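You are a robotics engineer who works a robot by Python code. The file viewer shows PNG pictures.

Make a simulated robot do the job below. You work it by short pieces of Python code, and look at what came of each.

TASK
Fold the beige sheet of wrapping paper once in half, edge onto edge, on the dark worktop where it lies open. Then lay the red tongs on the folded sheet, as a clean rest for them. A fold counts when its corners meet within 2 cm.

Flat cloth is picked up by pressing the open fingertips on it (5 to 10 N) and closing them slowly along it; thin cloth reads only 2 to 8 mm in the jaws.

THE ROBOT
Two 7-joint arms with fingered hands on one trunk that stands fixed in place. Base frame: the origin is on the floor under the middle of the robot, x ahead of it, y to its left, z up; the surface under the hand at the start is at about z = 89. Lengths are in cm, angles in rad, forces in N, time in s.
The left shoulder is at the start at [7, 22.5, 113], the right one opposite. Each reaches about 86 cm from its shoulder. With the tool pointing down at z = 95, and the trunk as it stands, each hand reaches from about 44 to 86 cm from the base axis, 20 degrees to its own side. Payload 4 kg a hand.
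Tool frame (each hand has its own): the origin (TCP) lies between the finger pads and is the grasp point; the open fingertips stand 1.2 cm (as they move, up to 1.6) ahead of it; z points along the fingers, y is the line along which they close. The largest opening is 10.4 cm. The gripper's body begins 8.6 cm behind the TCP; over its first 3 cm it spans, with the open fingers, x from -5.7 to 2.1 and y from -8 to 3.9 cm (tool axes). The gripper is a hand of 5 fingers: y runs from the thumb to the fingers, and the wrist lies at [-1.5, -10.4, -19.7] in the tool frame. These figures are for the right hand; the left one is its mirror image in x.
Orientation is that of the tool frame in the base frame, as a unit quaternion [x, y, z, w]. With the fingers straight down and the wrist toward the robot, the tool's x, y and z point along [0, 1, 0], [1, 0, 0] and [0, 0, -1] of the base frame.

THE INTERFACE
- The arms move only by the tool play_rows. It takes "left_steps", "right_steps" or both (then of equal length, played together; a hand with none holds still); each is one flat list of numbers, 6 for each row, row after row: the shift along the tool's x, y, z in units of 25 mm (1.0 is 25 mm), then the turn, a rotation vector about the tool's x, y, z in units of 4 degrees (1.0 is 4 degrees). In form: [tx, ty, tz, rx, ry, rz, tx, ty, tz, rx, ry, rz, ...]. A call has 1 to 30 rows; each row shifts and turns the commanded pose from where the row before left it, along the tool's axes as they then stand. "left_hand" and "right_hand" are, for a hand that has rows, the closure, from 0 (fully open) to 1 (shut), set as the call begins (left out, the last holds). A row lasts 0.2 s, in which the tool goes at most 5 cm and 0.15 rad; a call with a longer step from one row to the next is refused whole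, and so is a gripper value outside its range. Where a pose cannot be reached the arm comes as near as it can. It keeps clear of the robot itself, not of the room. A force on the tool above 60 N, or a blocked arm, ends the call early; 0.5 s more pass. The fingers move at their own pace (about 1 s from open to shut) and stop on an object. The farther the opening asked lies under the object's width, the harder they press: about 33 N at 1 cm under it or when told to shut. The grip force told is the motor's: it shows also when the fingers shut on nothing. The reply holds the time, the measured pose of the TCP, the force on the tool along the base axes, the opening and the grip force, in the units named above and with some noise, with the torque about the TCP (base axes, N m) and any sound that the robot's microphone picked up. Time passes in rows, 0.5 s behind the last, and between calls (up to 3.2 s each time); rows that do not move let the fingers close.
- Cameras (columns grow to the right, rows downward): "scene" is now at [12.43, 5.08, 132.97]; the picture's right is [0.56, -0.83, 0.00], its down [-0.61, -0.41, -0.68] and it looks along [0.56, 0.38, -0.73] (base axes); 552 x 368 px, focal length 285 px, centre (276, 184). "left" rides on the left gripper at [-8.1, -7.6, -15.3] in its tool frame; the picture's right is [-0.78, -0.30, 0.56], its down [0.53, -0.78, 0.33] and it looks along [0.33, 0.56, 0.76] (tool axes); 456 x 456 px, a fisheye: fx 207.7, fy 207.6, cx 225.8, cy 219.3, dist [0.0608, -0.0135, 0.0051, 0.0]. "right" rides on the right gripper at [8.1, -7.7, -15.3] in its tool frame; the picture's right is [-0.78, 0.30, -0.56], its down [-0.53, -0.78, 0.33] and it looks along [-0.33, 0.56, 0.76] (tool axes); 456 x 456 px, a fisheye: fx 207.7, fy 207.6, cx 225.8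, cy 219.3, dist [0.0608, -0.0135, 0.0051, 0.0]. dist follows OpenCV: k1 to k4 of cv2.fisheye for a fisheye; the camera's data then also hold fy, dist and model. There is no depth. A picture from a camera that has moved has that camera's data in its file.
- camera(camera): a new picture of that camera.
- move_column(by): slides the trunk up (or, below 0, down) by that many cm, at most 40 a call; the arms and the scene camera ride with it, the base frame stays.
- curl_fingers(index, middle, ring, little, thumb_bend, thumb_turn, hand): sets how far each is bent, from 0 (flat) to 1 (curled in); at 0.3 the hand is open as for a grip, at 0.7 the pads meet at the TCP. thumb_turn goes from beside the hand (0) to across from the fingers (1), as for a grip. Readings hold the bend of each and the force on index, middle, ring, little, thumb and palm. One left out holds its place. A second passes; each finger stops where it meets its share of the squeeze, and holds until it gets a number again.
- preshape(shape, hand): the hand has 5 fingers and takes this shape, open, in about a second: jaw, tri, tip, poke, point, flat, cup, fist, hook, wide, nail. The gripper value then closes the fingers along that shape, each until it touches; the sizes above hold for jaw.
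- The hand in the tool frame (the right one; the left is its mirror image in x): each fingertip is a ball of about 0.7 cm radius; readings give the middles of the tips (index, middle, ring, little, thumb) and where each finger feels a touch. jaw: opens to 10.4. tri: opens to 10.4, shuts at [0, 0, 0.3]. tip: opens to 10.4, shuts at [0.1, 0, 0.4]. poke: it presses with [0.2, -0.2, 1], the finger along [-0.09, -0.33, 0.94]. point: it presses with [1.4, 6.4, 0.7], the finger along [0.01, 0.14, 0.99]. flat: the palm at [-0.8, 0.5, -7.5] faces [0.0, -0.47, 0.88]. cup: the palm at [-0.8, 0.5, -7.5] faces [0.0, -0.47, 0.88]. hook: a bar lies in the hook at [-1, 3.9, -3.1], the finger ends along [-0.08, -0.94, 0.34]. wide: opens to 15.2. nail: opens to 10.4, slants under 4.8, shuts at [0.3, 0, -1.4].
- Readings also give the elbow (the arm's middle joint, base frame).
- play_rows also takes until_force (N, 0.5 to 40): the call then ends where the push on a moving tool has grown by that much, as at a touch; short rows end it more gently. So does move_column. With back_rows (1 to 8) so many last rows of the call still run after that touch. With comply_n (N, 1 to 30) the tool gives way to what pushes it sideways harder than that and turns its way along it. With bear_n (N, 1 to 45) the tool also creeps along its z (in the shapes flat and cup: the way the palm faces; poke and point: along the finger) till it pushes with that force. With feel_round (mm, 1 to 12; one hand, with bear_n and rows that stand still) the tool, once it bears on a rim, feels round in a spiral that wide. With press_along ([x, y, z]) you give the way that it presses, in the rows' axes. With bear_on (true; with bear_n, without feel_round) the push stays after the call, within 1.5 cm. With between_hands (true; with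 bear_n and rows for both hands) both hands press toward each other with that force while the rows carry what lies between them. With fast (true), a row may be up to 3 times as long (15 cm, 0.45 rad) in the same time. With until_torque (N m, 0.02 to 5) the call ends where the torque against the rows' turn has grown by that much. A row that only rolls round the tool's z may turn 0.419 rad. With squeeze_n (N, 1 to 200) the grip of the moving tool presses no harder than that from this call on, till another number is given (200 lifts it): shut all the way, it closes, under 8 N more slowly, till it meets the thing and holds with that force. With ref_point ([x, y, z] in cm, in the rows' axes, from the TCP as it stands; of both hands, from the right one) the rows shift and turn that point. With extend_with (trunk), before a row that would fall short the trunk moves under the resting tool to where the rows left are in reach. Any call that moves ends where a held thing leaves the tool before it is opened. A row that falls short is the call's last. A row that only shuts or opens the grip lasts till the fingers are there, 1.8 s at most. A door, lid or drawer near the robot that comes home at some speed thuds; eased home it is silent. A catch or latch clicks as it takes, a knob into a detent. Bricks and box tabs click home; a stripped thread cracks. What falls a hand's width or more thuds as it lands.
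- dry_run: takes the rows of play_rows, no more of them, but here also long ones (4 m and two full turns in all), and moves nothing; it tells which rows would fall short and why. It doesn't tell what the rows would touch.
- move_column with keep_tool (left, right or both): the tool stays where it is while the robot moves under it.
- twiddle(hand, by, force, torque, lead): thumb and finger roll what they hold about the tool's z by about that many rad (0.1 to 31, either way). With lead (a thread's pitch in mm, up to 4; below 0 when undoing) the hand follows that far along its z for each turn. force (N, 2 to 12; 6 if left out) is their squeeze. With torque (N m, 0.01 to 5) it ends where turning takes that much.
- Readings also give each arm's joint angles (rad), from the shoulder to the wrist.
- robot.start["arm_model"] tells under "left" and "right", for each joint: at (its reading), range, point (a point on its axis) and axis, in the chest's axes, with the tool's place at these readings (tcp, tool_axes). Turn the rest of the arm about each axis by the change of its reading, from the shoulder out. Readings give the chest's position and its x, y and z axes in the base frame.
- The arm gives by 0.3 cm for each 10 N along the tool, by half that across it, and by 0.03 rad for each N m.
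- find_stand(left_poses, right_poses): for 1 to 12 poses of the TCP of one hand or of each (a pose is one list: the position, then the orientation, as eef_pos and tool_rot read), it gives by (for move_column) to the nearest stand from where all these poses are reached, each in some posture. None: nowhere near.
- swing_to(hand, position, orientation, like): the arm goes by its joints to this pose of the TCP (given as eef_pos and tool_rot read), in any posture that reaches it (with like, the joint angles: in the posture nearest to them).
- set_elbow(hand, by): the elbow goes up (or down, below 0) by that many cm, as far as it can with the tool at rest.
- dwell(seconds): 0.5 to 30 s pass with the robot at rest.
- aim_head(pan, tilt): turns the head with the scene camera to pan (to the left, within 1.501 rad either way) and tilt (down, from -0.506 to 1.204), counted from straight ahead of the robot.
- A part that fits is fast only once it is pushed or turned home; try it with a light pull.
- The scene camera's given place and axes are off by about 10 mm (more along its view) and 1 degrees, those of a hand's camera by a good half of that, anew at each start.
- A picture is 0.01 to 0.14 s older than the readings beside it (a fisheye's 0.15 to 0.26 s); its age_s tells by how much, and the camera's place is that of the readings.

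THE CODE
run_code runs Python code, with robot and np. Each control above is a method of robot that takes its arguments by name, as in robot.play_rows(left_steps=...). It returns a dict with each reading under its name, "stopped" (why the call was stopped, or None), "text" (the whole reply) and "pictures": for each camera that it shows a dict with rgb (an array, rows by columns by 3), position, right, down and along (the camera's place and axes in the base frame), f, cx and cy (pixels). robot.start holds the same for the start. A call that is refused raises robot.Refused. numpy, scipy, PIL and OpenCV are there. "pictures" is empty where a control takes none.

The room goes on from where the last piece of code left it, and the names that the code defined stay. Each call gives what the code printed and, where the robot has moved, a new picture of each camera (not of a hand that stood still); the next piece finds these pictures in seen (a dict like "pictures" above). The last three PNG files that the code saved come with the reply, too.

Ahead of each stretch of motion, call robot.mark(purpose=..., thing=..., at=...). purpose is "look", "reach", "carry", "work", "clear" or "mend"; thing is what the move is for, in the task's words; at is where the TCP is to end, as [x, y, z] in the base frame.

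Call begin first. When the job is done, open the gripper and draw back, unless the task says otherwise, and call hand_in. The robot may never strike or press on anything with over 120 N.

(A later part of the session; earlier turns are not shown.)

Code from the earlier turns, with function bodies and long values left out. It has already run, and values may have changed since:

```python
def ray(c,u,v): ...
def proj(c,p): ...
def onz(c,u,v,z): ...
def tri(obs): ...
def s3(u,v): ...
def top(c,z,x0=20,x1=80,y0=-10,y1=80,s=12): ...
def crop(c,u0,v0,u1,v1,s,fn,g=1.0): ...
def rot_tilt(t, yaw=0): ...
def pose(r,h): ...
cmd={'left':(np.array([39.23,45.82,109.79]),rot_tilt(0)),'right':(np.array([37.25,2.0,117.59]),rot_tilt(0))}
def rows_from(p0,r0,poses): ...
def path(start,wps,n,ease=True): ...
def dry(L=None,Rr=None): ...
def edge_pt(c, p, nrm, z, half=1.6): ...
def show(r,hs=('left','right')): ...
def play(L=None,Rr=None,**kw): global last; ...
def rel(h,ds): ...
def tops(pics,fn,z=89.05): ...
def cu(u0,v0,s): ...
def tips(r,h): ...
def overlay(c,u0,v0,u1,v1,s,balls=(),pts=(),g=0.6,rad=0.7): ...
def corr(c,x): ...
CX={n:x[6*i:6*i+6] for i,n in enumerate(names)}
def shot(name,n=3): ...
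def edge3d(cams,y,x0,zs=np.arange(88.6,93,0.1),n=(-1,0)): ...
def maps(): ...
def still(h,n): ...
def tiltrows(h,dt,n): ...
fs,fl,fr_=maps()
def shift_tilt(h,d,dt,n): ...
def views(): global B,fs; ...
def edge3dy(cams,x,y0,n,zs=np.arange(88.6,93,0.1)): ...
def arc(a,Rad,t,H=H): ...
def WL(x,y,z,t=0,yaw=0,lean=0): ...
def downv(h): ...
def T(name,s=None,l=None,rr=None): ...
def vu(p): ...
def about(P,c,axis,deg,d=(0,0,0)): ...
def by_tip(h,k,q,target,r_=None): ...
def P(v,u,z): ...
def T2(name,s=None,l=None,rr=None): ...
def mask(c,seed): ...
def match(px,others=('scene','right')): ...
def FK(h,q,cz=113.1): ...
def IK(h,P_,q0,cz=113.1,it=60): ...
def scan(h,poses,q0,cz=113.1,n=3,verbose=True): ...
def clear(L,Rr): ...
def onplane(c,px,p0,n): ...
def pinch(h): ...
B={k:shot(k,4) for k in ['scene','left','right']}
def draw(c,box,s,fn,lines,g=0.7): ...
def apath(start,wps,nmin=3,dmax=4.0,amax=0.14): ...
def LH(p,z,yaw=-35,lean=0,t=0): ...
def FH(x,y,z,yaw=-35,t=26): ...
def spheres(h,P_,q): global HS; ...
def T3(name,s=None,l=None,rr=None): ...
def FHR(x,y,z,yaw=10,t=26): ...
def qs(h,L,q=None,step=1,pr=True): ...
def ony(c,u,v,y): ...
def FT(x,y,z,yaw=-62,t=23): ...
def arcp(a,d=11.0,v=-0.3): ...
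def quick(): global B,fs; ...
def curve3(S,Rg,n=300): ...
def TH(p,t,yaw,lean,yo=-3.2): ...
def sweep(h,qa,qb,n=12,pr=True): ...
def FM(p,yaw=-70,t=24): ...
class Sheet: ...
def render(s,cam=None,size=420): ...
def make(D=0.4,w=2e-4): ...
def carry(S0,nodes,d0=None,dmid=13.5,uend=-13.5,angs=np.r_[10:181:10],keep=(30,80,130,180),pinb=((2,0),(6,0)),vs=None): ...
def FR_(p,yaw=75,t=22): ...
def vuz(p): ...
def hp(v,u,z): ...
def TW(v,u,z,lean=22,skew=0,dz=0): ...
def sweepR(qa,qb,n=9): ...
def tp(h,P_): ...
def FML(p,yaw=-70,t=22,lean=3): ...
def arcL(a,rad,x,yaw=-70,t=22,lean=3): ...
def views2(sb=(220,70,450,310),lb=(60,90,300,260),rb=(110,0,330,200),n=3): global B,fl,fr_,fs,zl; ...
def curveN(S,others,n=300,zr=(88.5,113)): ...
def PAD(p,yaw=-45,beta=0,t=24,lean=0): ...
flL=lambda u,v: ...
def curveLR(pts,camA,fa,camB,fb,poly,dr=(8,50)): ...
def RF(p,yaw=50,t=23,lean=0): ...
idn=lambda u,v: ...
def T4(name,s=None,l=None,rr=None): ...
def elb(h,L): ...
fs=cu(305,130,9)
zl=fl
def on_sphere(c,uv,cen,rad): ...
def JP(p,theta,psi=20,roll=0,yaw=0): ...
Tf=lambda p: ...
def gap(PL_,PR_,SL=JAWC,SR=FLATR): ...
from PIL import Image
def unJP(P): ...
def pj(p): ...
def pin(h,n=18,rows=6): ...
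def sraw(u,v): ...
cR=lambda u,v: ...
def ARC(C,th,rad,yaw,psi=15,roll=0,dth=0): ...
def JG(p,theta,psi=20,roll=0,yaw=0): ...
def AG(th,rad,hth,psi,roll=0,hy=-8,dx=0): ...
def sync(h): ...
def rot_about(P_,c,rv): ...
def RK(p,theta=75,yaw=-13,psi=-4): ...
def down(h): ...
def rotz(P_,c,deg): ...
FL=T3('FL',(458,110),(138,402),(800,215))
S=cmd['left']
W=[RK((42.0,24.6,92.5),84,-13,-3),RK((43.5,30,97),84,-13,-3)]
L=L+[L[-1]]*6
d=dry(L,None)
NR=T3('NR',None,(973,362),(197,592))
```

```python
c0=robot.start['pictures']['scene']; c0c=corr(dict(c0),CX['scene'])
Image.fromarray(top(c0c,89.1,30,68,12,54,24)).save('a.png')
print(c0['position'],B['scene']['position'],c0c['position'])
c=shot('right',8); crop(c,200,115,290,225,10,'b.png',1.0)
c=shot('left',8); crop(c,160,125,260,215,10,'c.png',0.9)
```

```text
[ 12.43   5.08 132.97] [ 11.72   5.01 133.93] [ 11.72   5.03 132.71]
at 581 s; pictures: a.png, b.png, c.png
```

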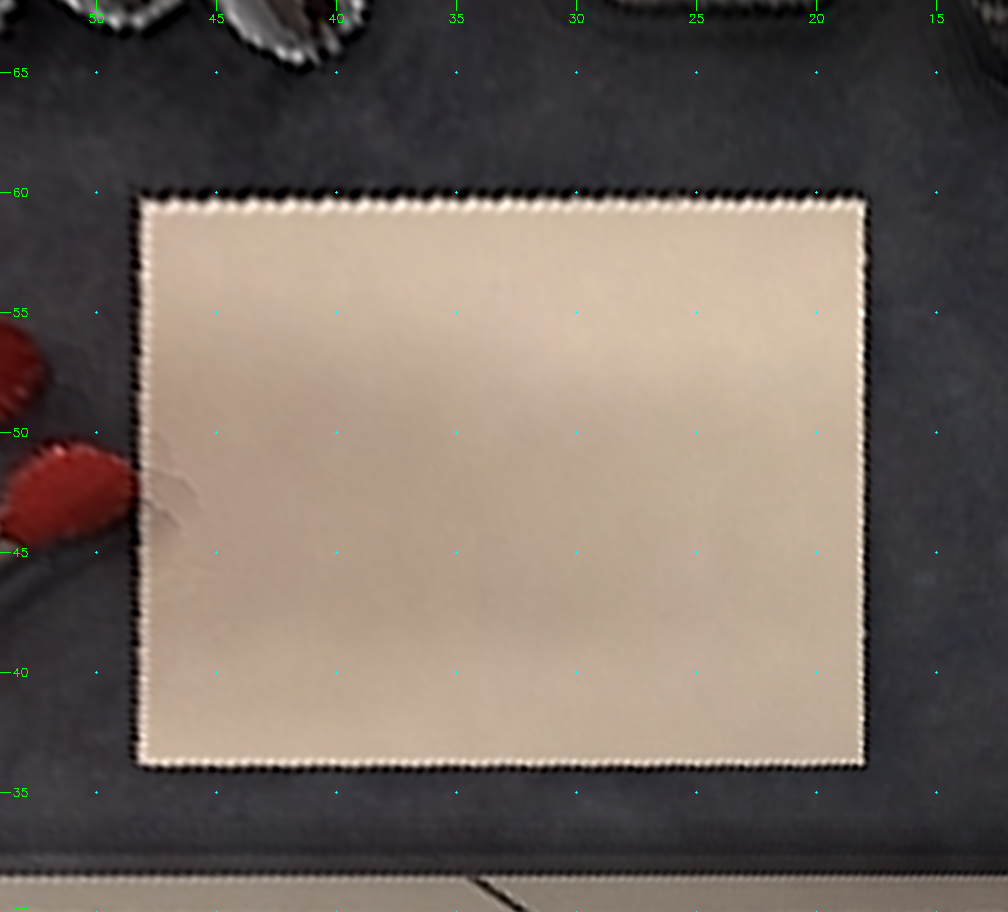

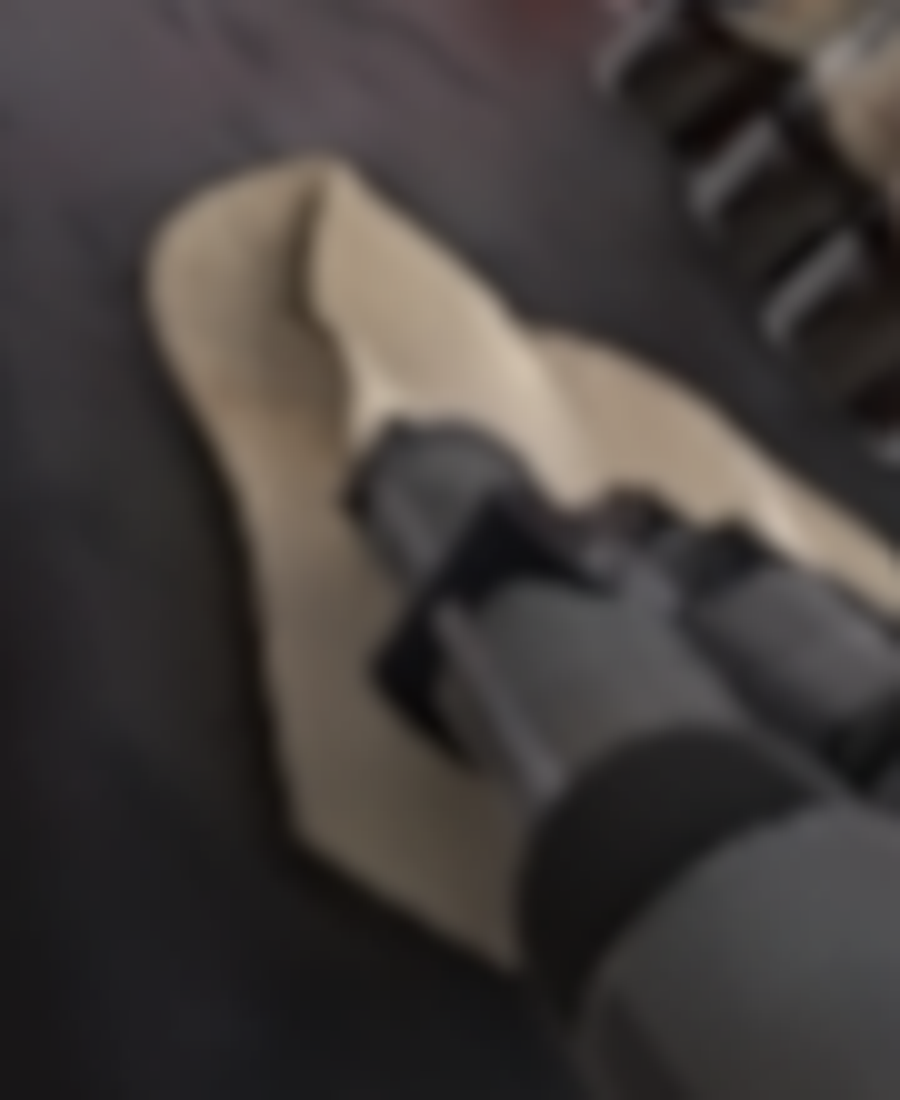

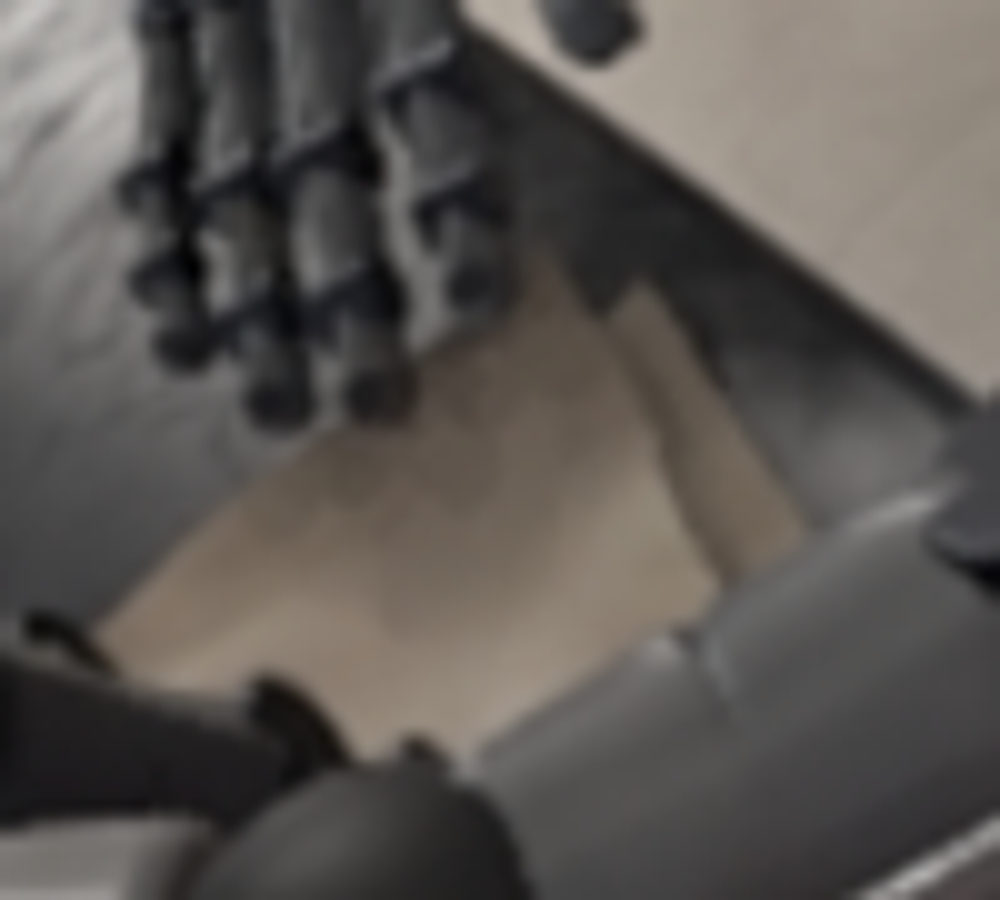

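```python
S=cmd['right']
E=RF((50.0,15.0,97.5),57,20)
Rr=apath(S,[RF((42.5,14.6,96.0),61,18),E],7,dmax=2.5)
d=dry(None,Rr); print(d[:400]); clear(None,Rr); print(elb('right',Rr))
Ef=RF((51,25.5,89.7),63,20); print(elb('right',apath(E,[Ef],6)))
robot.mark(purpose='reach',thing='sheet of wrapping paper',at=[float(x) for x in RF((50.0,15.0,89.8),57,20)[0]])
if 'short' not in d:
    r=play(None,Rr); show(r); print(tips(r,'right'))
views2((230,100,440,290),(30,80,300,280),(150,80,400,330),4)
```

```text
every row is in reach
right fingertips at the last pose, as now bent (base frame): [[47.5, 15.4, 97.5], [50.0, 15.0, 97.4], [51.3, 13.1, 97.6], [51.8, 9.7, 98.1], [42.7, 13.1, 98.3]]
gap between the arms: [17.2, 17.0, 16.7, 16.4, 16.2, 16.3, 16.4] 
lowest non-tip part: 91.1
([[30.0, -38.0, 96.0], [31.0, -37.0, 97.0], [32.0, -36.0, 98.0], [32.0, -36.0, 98.0]], array([ 0.98,  0.49, -1.2 ,  2.15, -2.48,  1.02, -2.58]), np.float64(0.0))
([[33.0, -36.0, 100.0], [34.0, -31.0, 97.0], [34.0, -28.0, 96.0]], array([ 0.96,  0.23, -1.38,  1.77, -2.55,  0.79, -2.65]), np.float64(0.0))
t 583.2 stopped None
left pos [43.66 35.92 96.66] cmd [43.78 36.01 96.84] roterr deg [-0.22  0.03 -0.06] F [1.0, 0.1, 0.5] M [-0.02, 0.02, -0.06] w 14.21 gf 0.0
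   ff [0.0, 0.1, 0.0, 0.1, 0.0, 0.0] tips [[-0.6, 5.71, 0.31], [1.1, 5.89, 0.41], [2.72, 5.96, 0.0], [4.39, 5.62, -1.89], [-10.79, -2.81, -8.0]] elbow [19.23, 52.83, 107.65]
right pos [44.01  7.86 91.93] cmd [44.01  7.8  92.01] roterr deg [-0.38  0.1  -0.4 ] F [-0.1, 0.4, -0.5] M [0.01, 0.0, 0.0] w 0.0 gf 0.0
   ff [0.0, 0.0, 0.0, 0.1, 0.1, 0.0] tips [[1.17, 9.56, -2.38], [-1.01, 10.6, -1.86], [-3.2, 9.85, -2.4], [-5.55, 7.52, -3.69], [4.01, 5.66, -4.62]] elbow [33.86, -36.94, 100.11]
[[47.54 15.36 97.38]
 [50.   15.12 97.25]
 [51.33 13.18 97.51]
 [51.85  9.69 97.94]
 [42.73 13.23 98.17]]
at 583 s; pictures: scene, right, a.png, b.png, c.png
```

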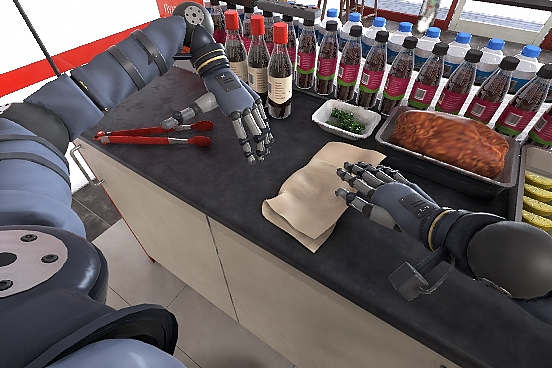

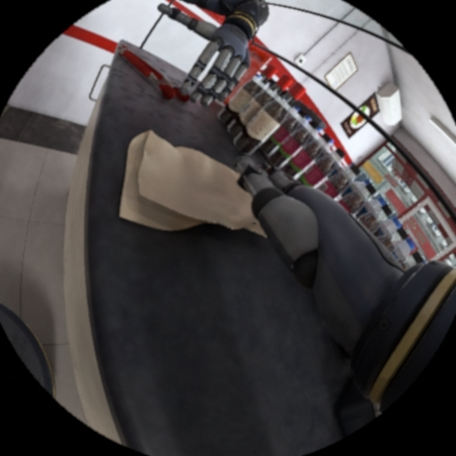

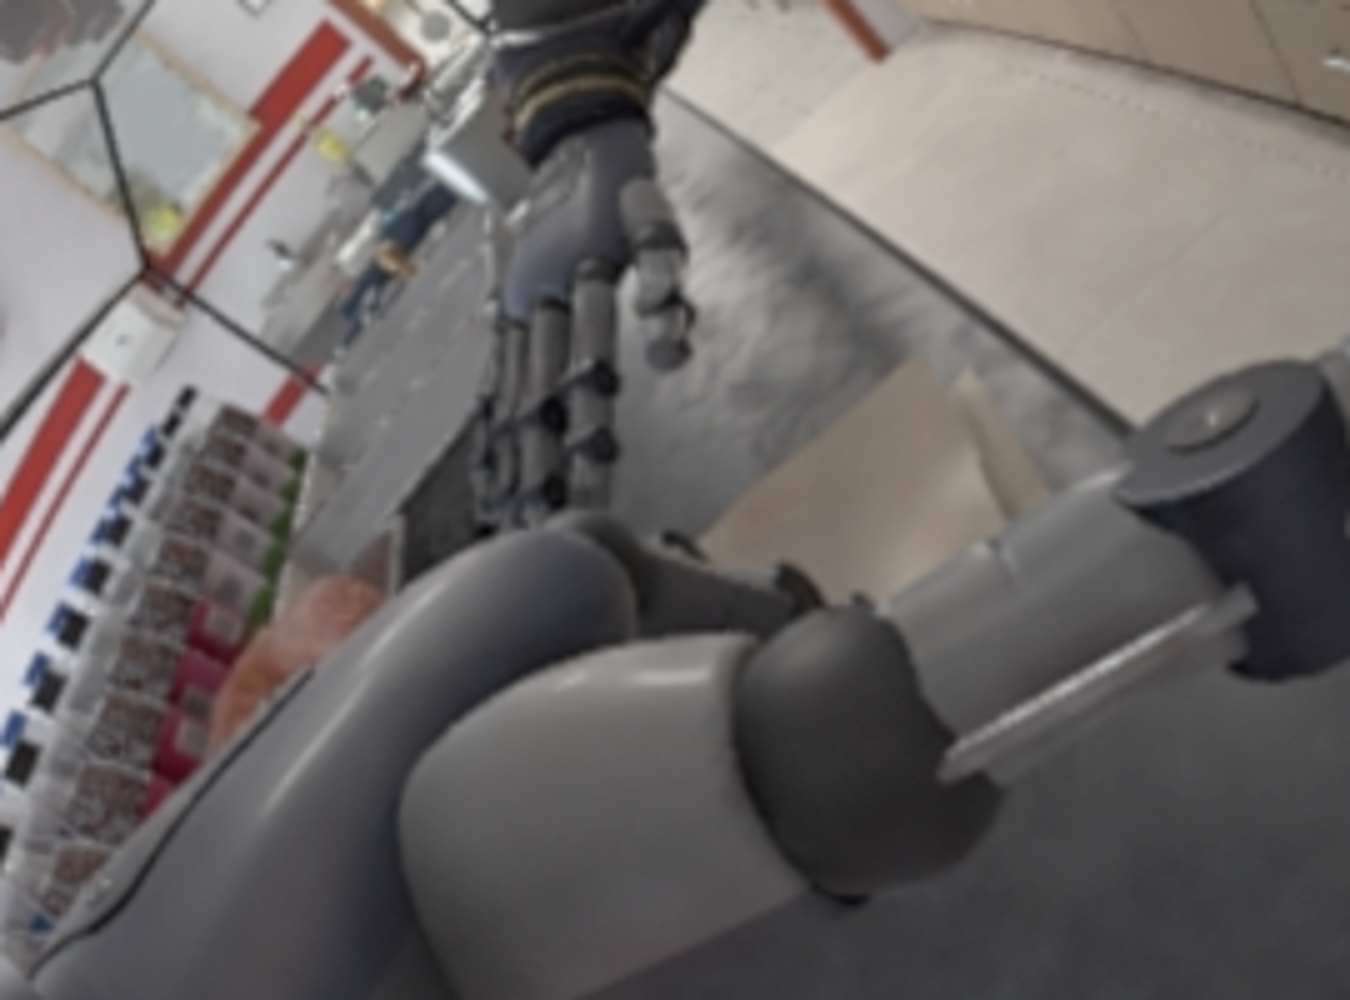

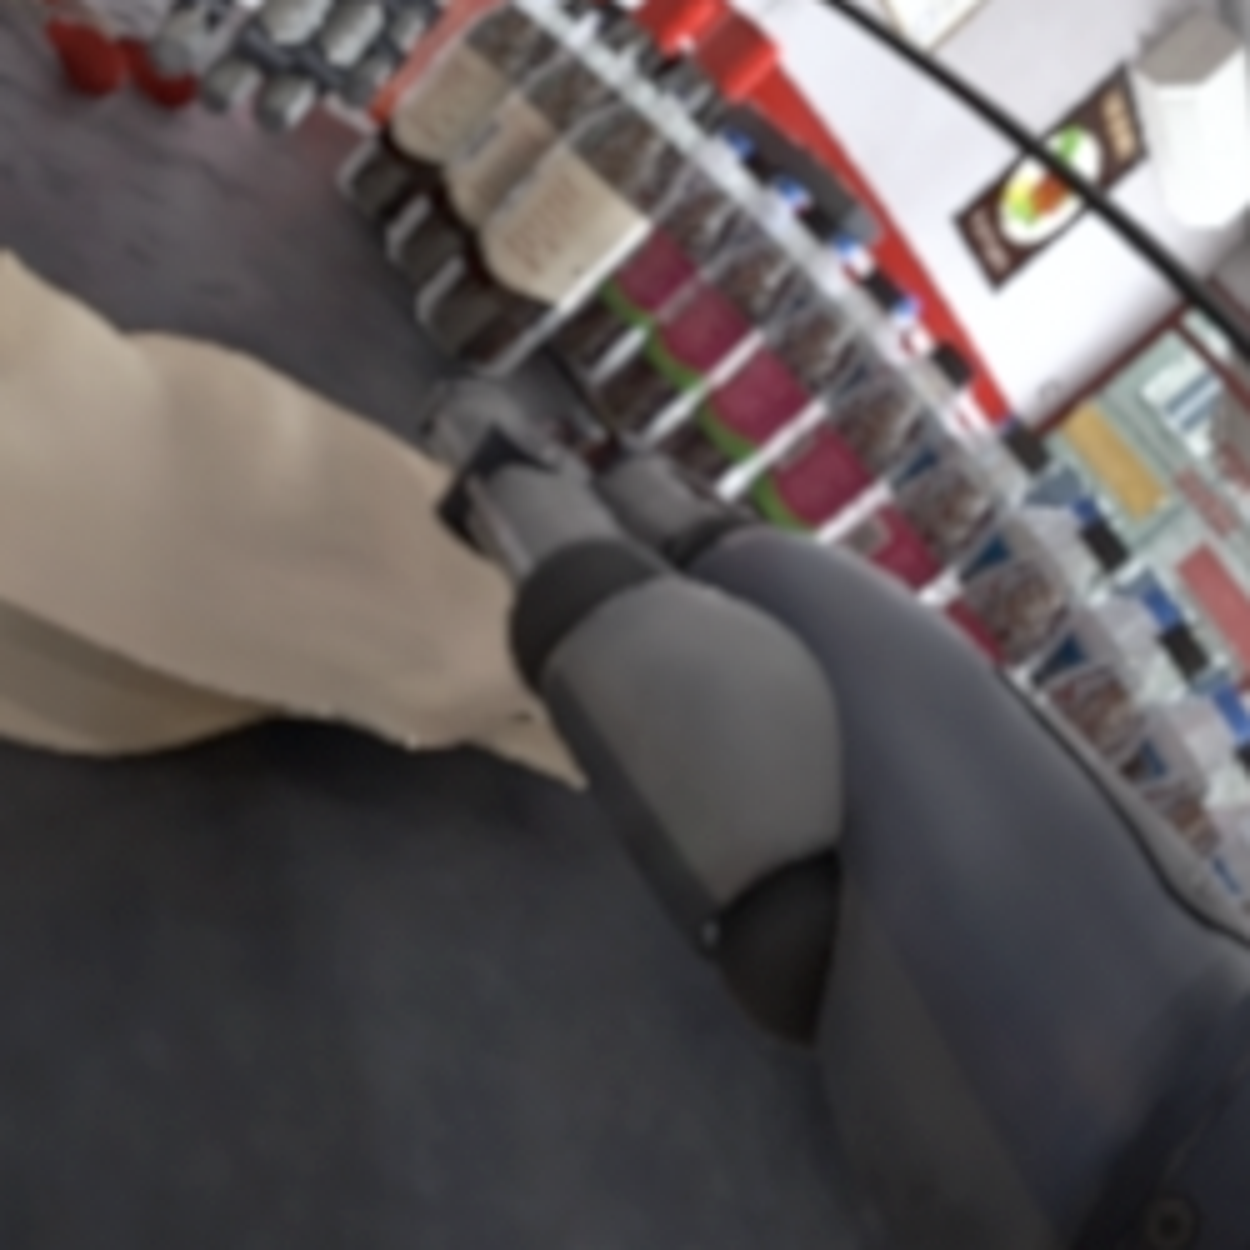

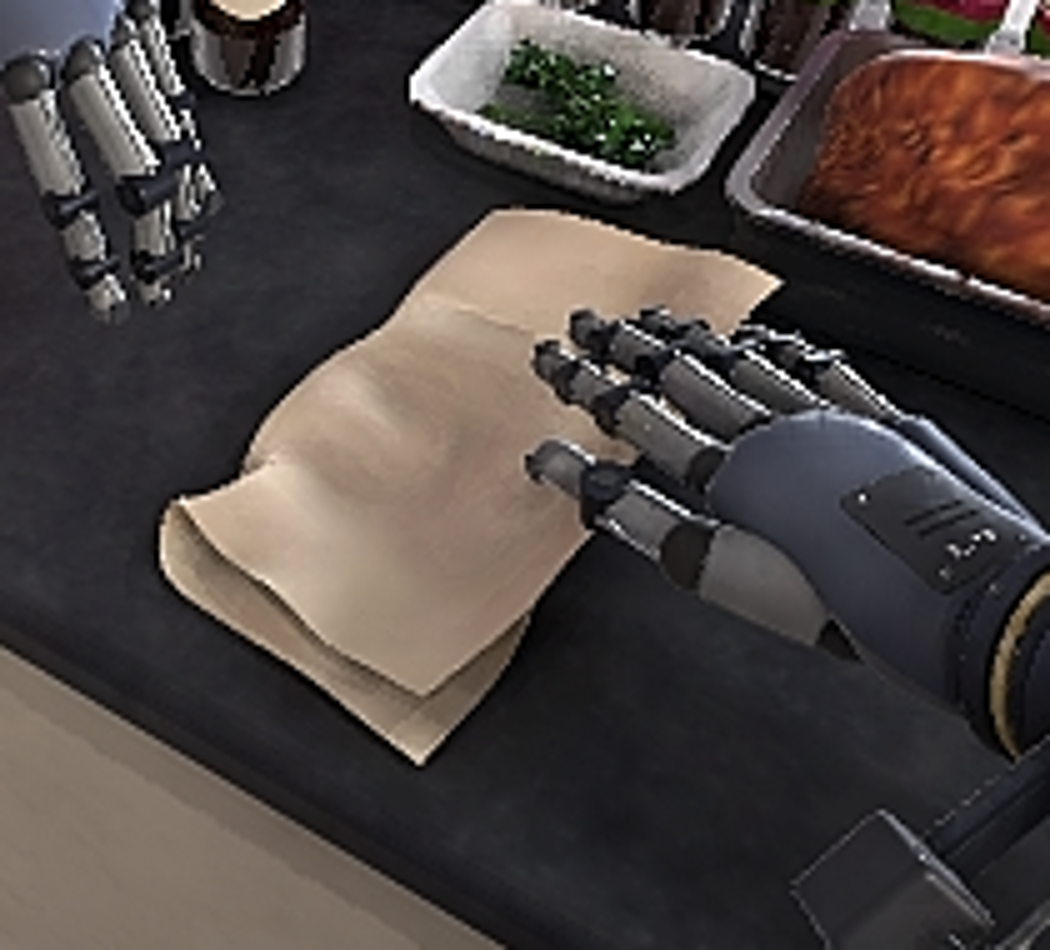

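```python
views2((230,100,440,290),(130,100,280,220),(100,110,300,260),6)
print(r['chest position'],B['scene']['position'])
```

```text
[0.14, 0.09, 113.29] [ 11.73   5.03 133.06]
at 583 s; pictures: a.png, b.png, c.png
```

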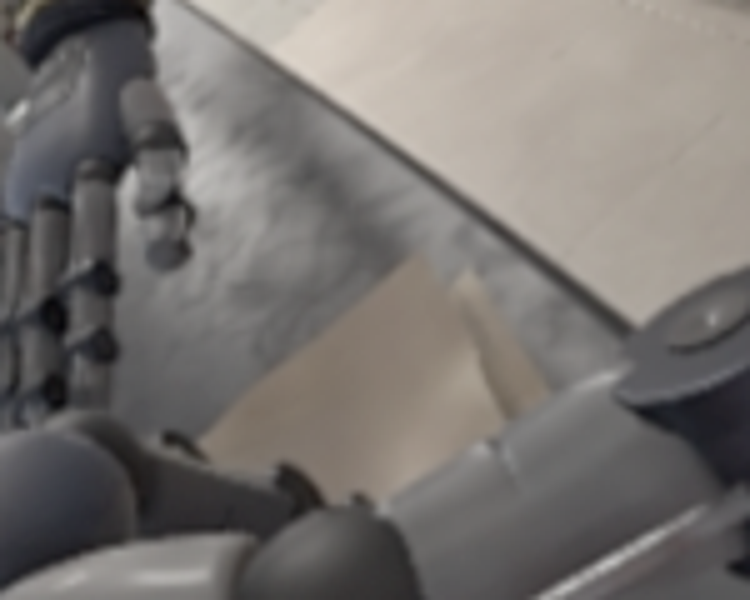

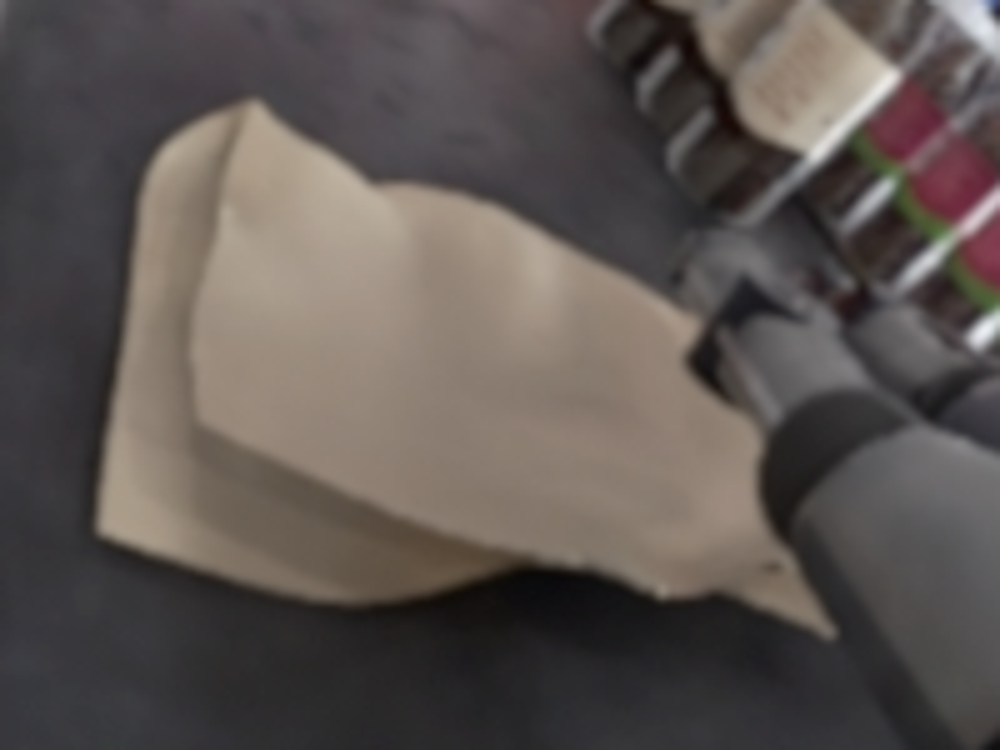

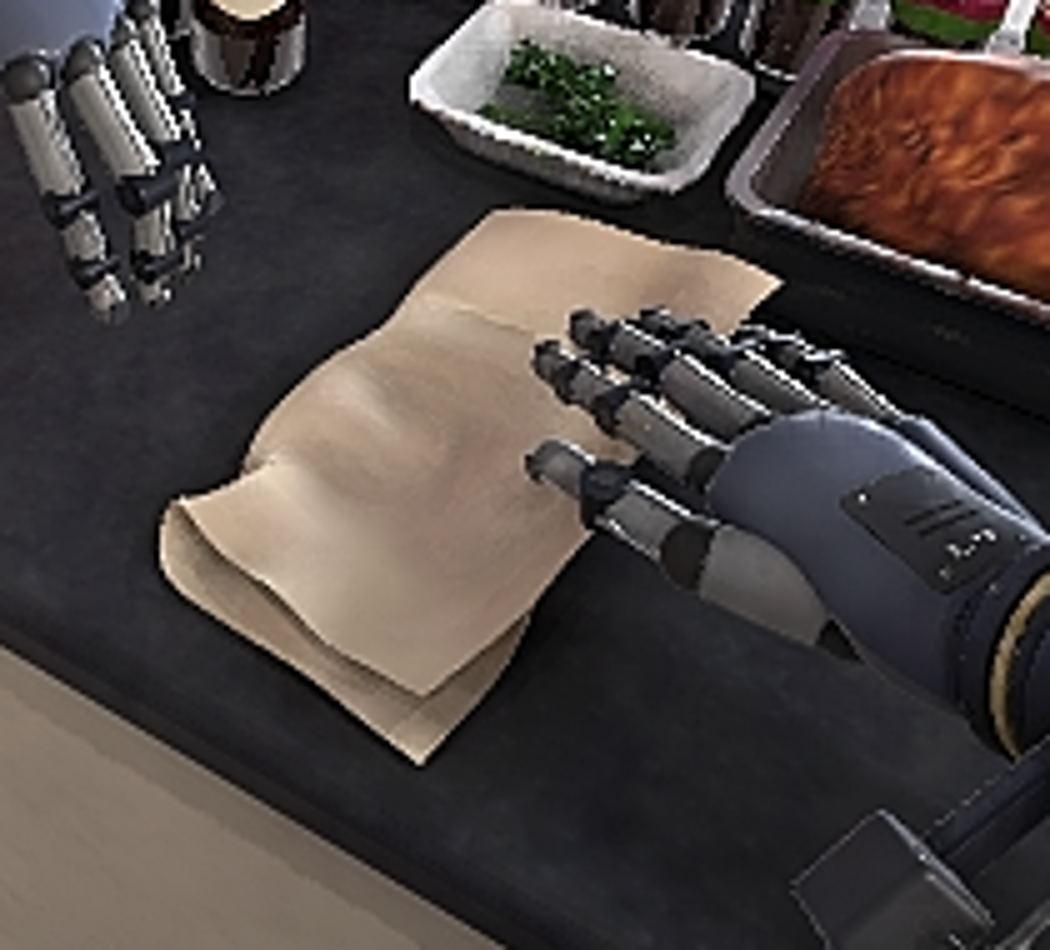

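```python
NL=T3('NL',(427,696),(420,250),(198,420))
NR=T3('NR',(421,766),(470,262),(97,532))
print(NL-NR,np.linalg.norm(NL-NR))
T3('near fold',(183,497),None,(254,98))
T3('kink',(165,572),None,(147,170))
T3('notch',(262,465),None,(378,184))
T3('flap edge',(268,582),None,(225,208))
for z in (89.3,90,91,92): 
    p=onz(B['right'],*fr_(836,638),z); print('FR',np.round(p,1),pj(p)[0])
for z in (91,92,93,94,95): 
    p=onz(B['scene'],*fs(782,284),z); print('FL',np.round(p,1),pj(p)[2])
print('flap open edge');curveN([(460,673),(500,640),(535,605),(560,572),(585,543)],[(B['right'],fr_,[(198,420),(300,470),(420,522),(520,555),(580,565),(660,597),(720,590),(780,567)])])
print('base open edge');curveN([(460,728),(495,688),(520,645),(530,615)],[(B['right'],fr_,[(97,532),(200,570),(300,600),(360,603),(440,592),(520,568)])]);
print('fold');curveN([(250,450),(280,400),(330,360),(385,322),(420,275)],[(B['right'],fr_,[(378,184),(430,183),(490,200),(560,240),(630,280),(700,325)])]);
```

```text
NL [36.6 14.  91.9] err 1.5
NR [35.5 13.2 89.5] err 0.6
[1.11 0.71 2.32] 2.66994111702874
near fold [39.2 25.6 91.9] err 0.1
kink [37.5 25.4 89.1] err 0.6
notch [42.6 24.2 91.5] err 1.1
flap edge [38.  21.  91.5] err 0.8
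FR [57.8 12.7 89.3] [679, 383]
FR [56.5 12.2 90. ] [682, 395]
FR [54.6 11.5 91. ] [687, 413]
FR [52.7 10.8 92. ] [693, 433]
FL [64.4 10.9 91. ] [993, 664]
FL [63.1 10.8 92. ] [1003, 651]
FL [61.9 10.6 93. ] [1013, 638]
FL [60.6 10.5 94. ] [1025, 622]
FL [59.4 10.4 95. ] [1037, 606]
flap open edge
(460, 673) [37.8 13.3 92.2] [0.2]
(500, 640) [39.9 12.8 92. ] [0.1]
(535, 605) [42.  12.4 91.8] [0.2]
(560, 572) [43.9 12.3 91.7] [0.1]
(585, 543) [45.7 12.1 91.6] [0.]
base open edge
(460, 728) [37.6 12.8 89.4] [0.1]
(495, 688) [39.8 12.5 89.2] [0.]
(520, 645) [41.7 12.5 89.7] [0.1]
(530, 615) [42.9 12.7 89.9] [0.1]
fold
(250, 450) [43.3 25.2 90.9] [0.8]
(280, 400) [45.7 25.4 91.6] [0.1]
(330, 360) [48.6 24.8 91.7] [0.1]
(385, 322) [51.9 24.  91.7] [0.]
(420, 275) [56.2 24.6 90.9] [0.1]
at 583 s; pictures: none, as the robot has not moved
```

```python
S=cmd['right']
E=RF((51.0,15.2,89.9),57,20)
Rr=path(S,[RF((50.9,15.3,94),57,20),E],8)
d=dry(None,Rr); print(d[:400]); clear(None,Rr)
robot.mark(purpose='work',thing='sheet of wrapping paper',at=[float(x) for x in E[0]])
if 'short' not in d:
    r=play(None,Rr,until_force=8); show(r,('right',)); print(tips(r,'right')); sync('right')
views2((230,100,440,290),(130,100,280,220),(100,110,330,290),4)
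```

```text
every row is in reach
right fingertips at the last pose, as now bent (base frame): [[48.5, 15.5, 89.9], [51.0, 15.3, 89.8], [52.3, 13.3, 90.0], [52.8, 9.8, 90.5], [43.7, 13.3, 90.7]]
gap between the arms: [16.5, 16.7, 16.8, 17.0, 17.3, 17.6, 17.9, 18.1] 
lowest non-tip part: 87.6
t 586.8 stopped None
right pos [45.03  8.02 84.38] cmd [45.01  8.   84.41] roterr deg [-0.24 -0.29 -0.48] F [-0.4, 0.0, 1.2] M [0.09, -0.05, -0.03] w 9.62 gf 0.2
   ff [0.0, 0.0, 0.0, 0.1, 0.0, 0.0] tips [[1.22, 9.71, -2.7], [-1.04, 10.54, -2.04], [-3.2, 9.85, -2.4], [-5.55, 7.52, -3.69], [4.01, 5.66, -4.62]] elbow [31.48, -37.12, 96.48]
[[48.51 15.56 90.22]
 [50.95 15.15 89.9 ]
 [52.32 13.31 90.02]
 [52.83  9.83 90.45]
 [43.72 13.38 90.63]]
right internal cmd [45.04  8.   84.38] resid 0.13 measured [45.03  8.02 84.38]
at 588 s; pictures: scene, right, a.png, b.png, c.png
```

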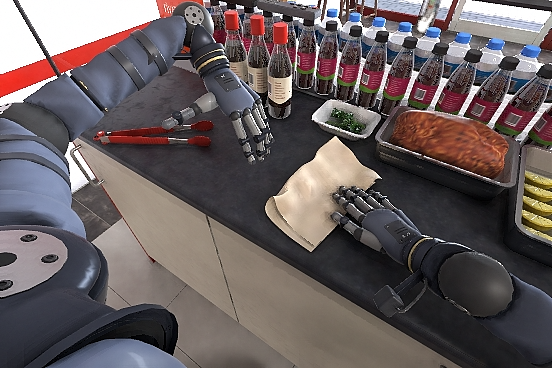

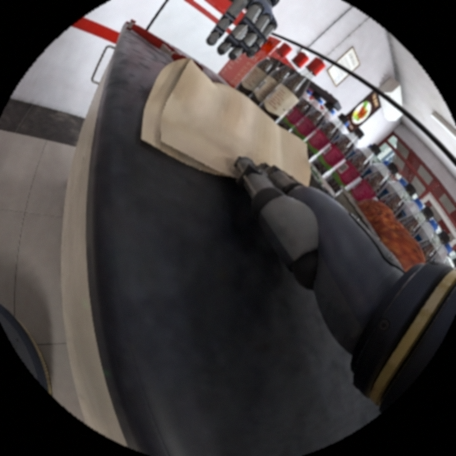

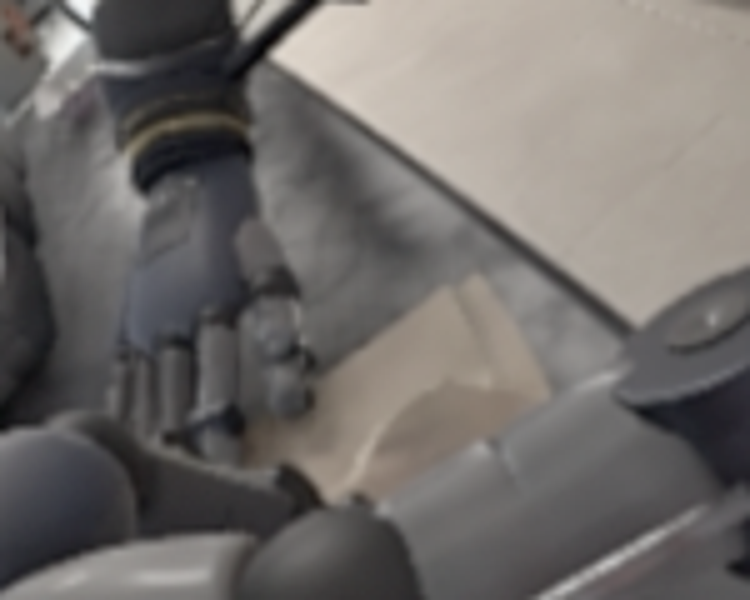

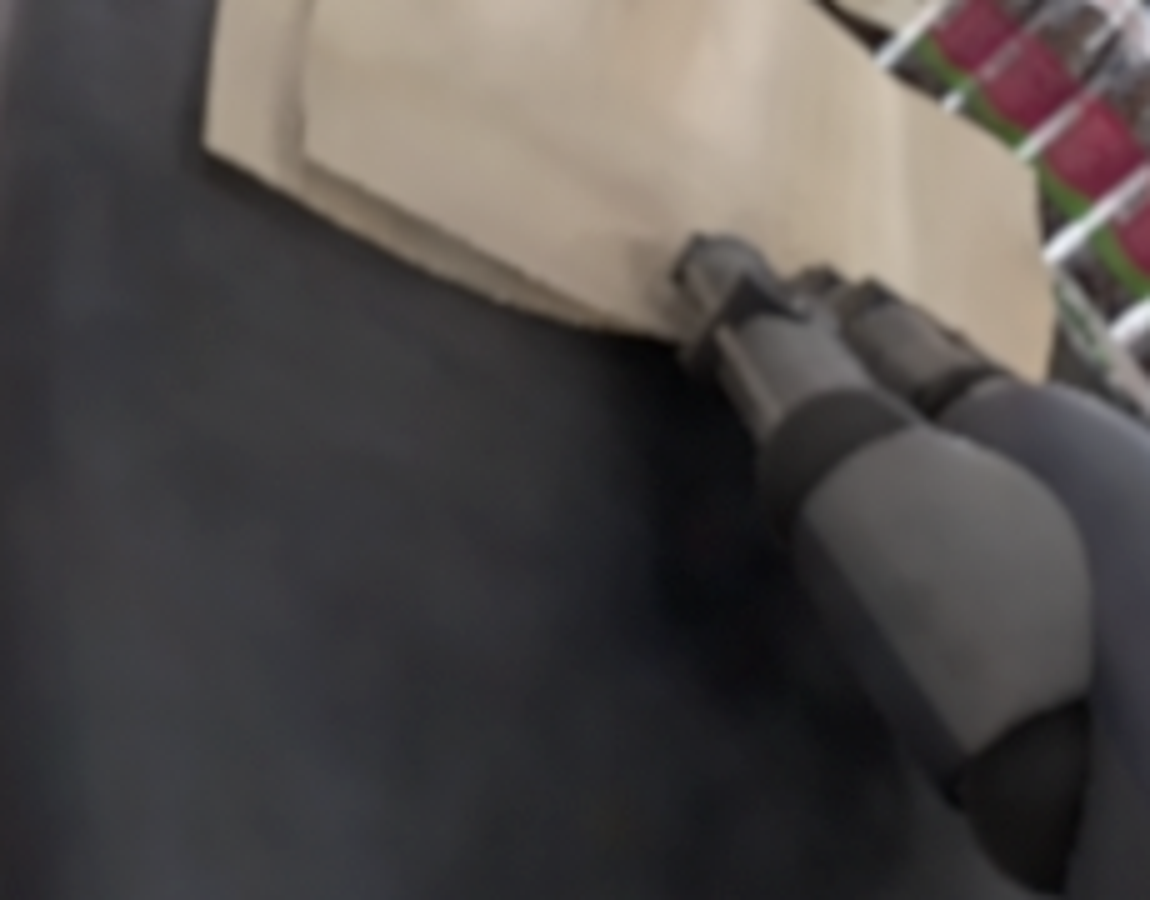

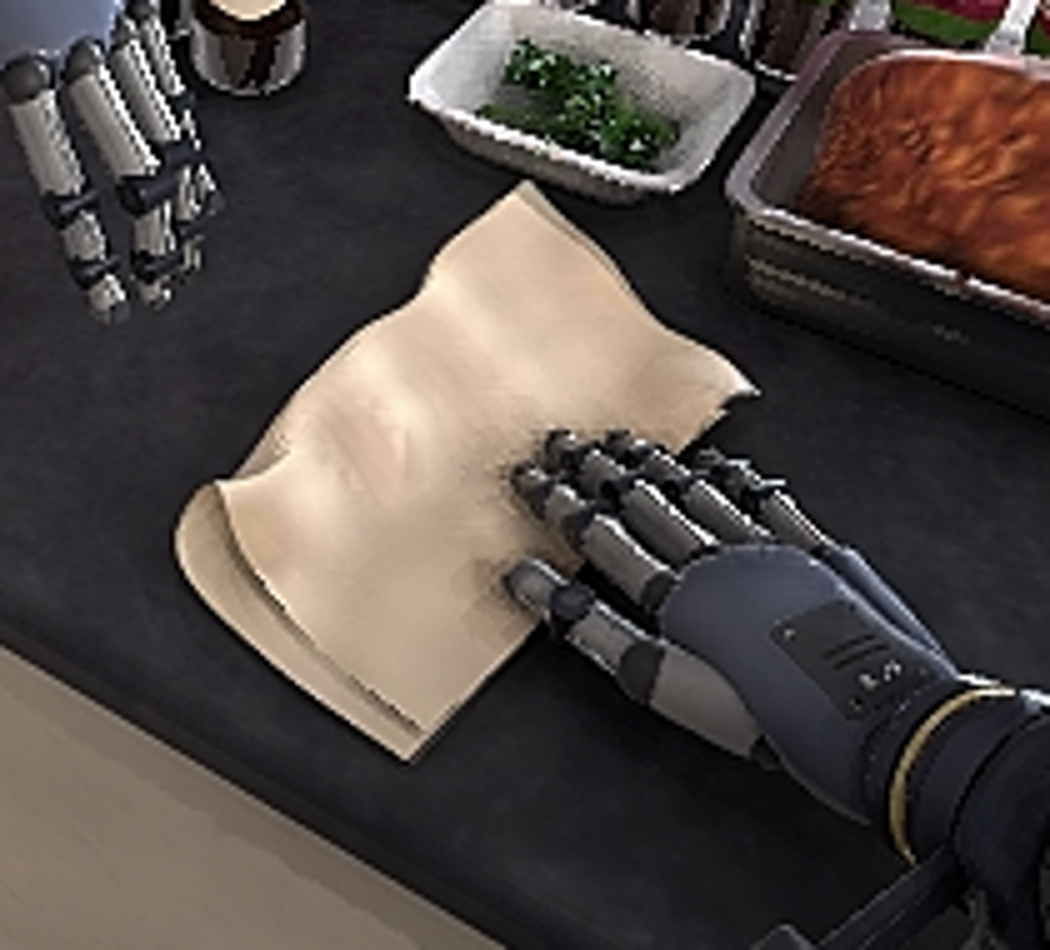

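```python
views2((230,100,440,290),(130,100,280,220),(120,40,330,220),6)
NL=T3('NL',(422,738),(450,287),None)
NR=T3('NR',(410,762),(474,272),None)
for z in (89.3,90,91,92): 
    a=onz(B['scene'],*fs(760,393),z); b=onz(B['scene'],*fs(725,413),z);print(z,np.round(a,1),np.round(b,1))
```

```text
NL [36.6 13.6 89.5] err 0.7
NR [35.6 13.6 89.3] err 0.4
89.3 [59.2  9.6 89.3] [57.2 10.4 89.3]
90 [58.4  9.5 90. ] [56.5 10.3 90. ]
91 [57.3  9.4 91. ] [55.5 10.2 91. ]
92 [56.2  9.3 92. ] [54.4 10.1 92. ]
at 588 s; pictures: a.png, b.png, c.png
```

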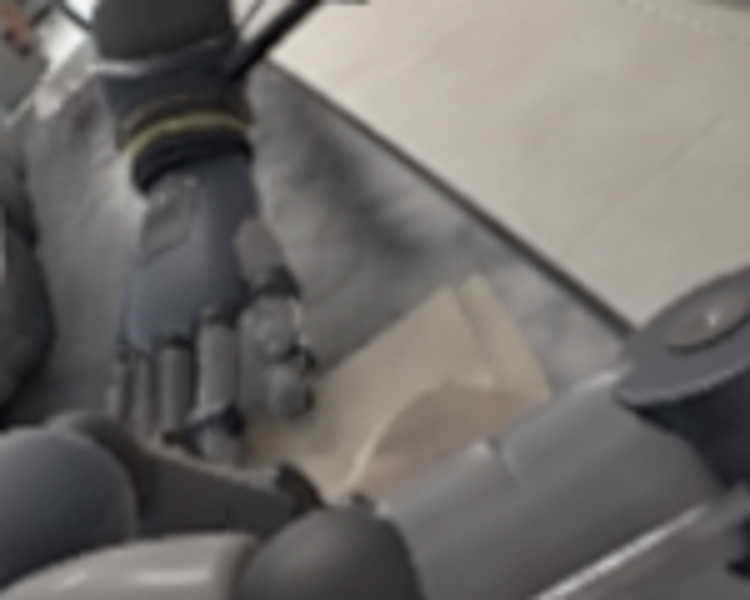

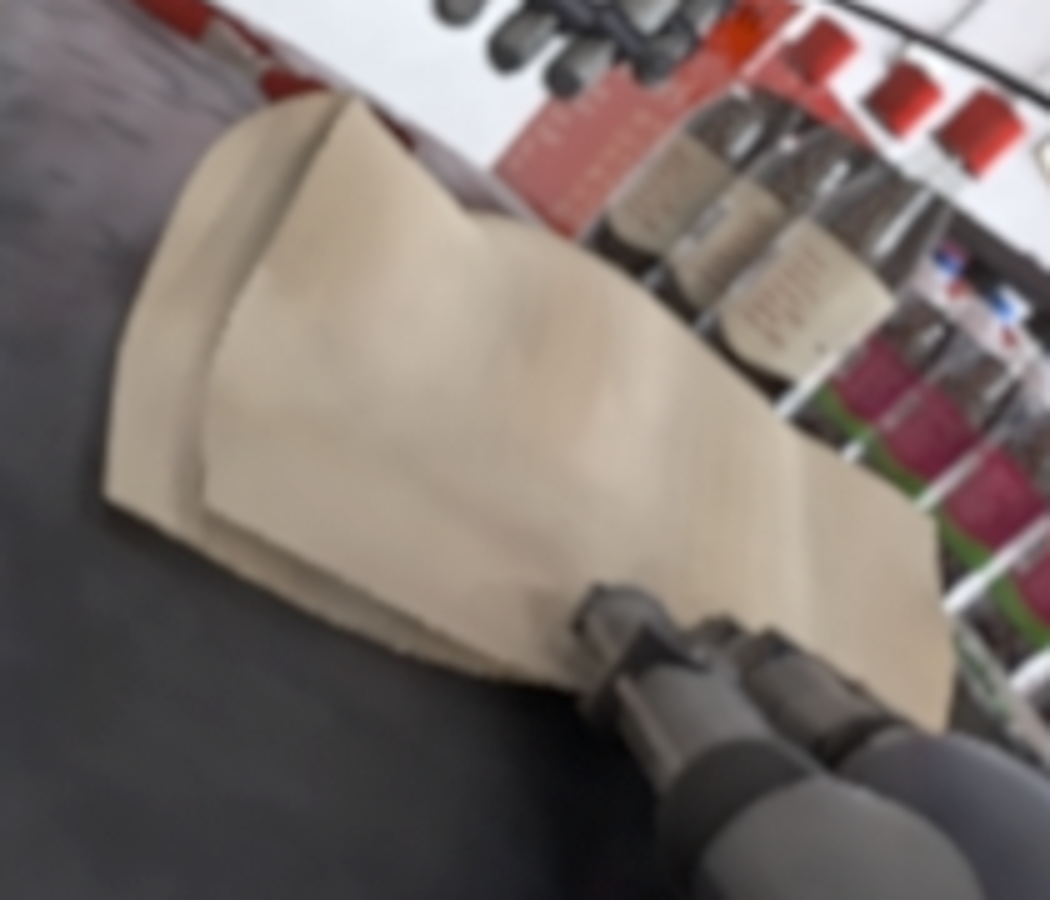

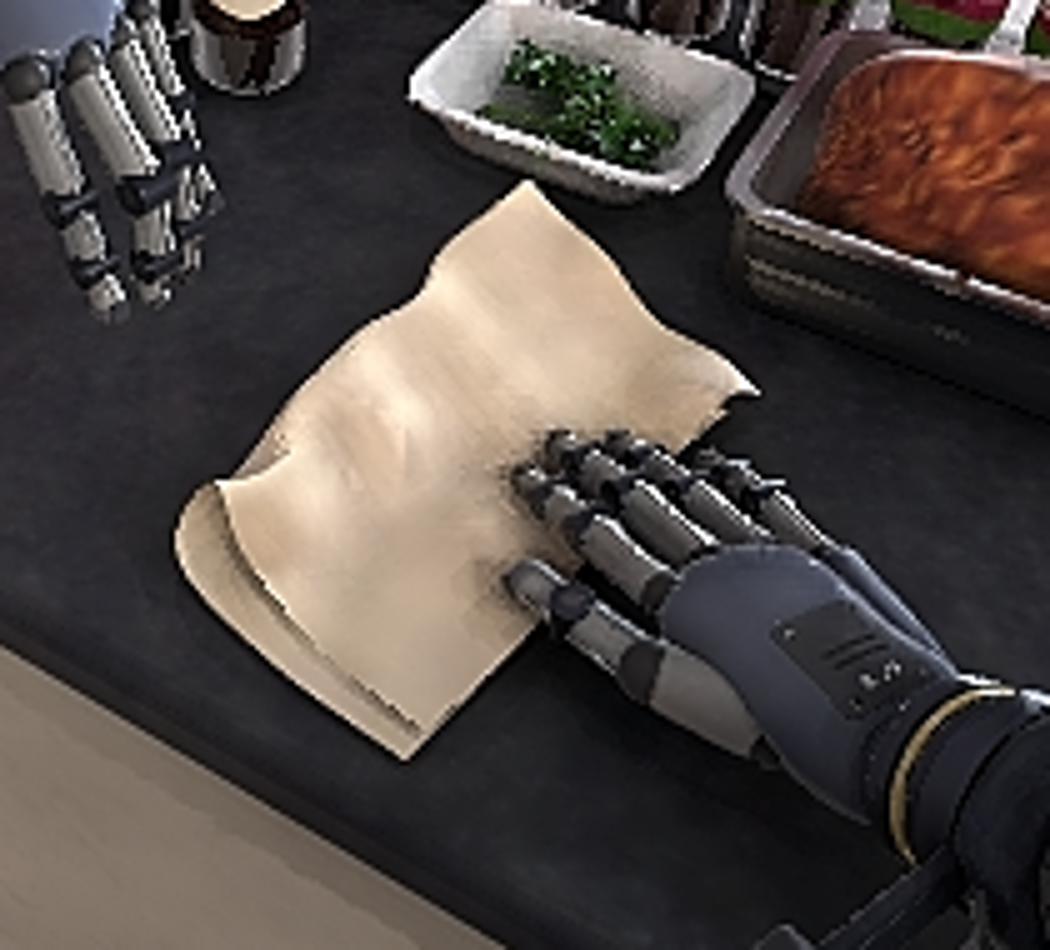

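```python
NL=T3('NL',(422,738),(450,287),(207,510))
NR=T3('NR',(408,760),(474,272),(104,495)); print(NL-NR)
T3('near fold',(220,482),None,(352,92))
T3('notch',(285,453),None,(462,212))
T3('far fold',(526,180),None,(935,515))
print('fold');curveN([(240,470),(275,420),(310,375),(360,328),(415,297),(440,252),(480,215)],[(B['right'],fr_,[(462,212),(520,222),(600,260),(680,320),(790,425),(860,468),(935,515)])]);
print('base edge');curveN([(178,555),(180,520),(215,610),(290,675)],[(B['right'],fr_,[(104,495),(115,370),(160,230),(200,160),(260,112),(352,92)])]);
c=shot('scene',10); crop(c,345,150,395,200,20,'a.png',1.0)
```

```text
NL [36.6 13.7 89.7] err 3.5
NR [35.5 13.8 89.5] err 2.3
[ 1.09 -0.05  0.23]
near fold [38.8 23.6 94.4] err 0.2
notch [41.8 22.7 93.7] err 0.3
far fold [59.5 21.6 95.4] err 0.7
fold
(240, 470) [40.9 24.1 92.7] [16.6]
(275, 420) [43.  23.9 93.7] [0.1]
(310, 375) [45.2 23.7 94.3] [0.1]
(360, 328) [48.3 23.4 94.5] [0.2]
(415, 297) [51.2 22.5 94.4] [0.2]
(440, 252) [54.3 22.9 94.4] [0.1]
(480, 215) [56.9 22.5 94.8] [0.2]
base edge
(178, 555) [37.2 24.5 91.2] [0.1]
(180, 520) [37.7 24.6 92.7] [0.1]
(215, 610) [37.1 22.7 89.3] [0.1]
(290, 675) [36.3 19.  89. ] [0.1]
at 588 s; pictures: a.png
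```

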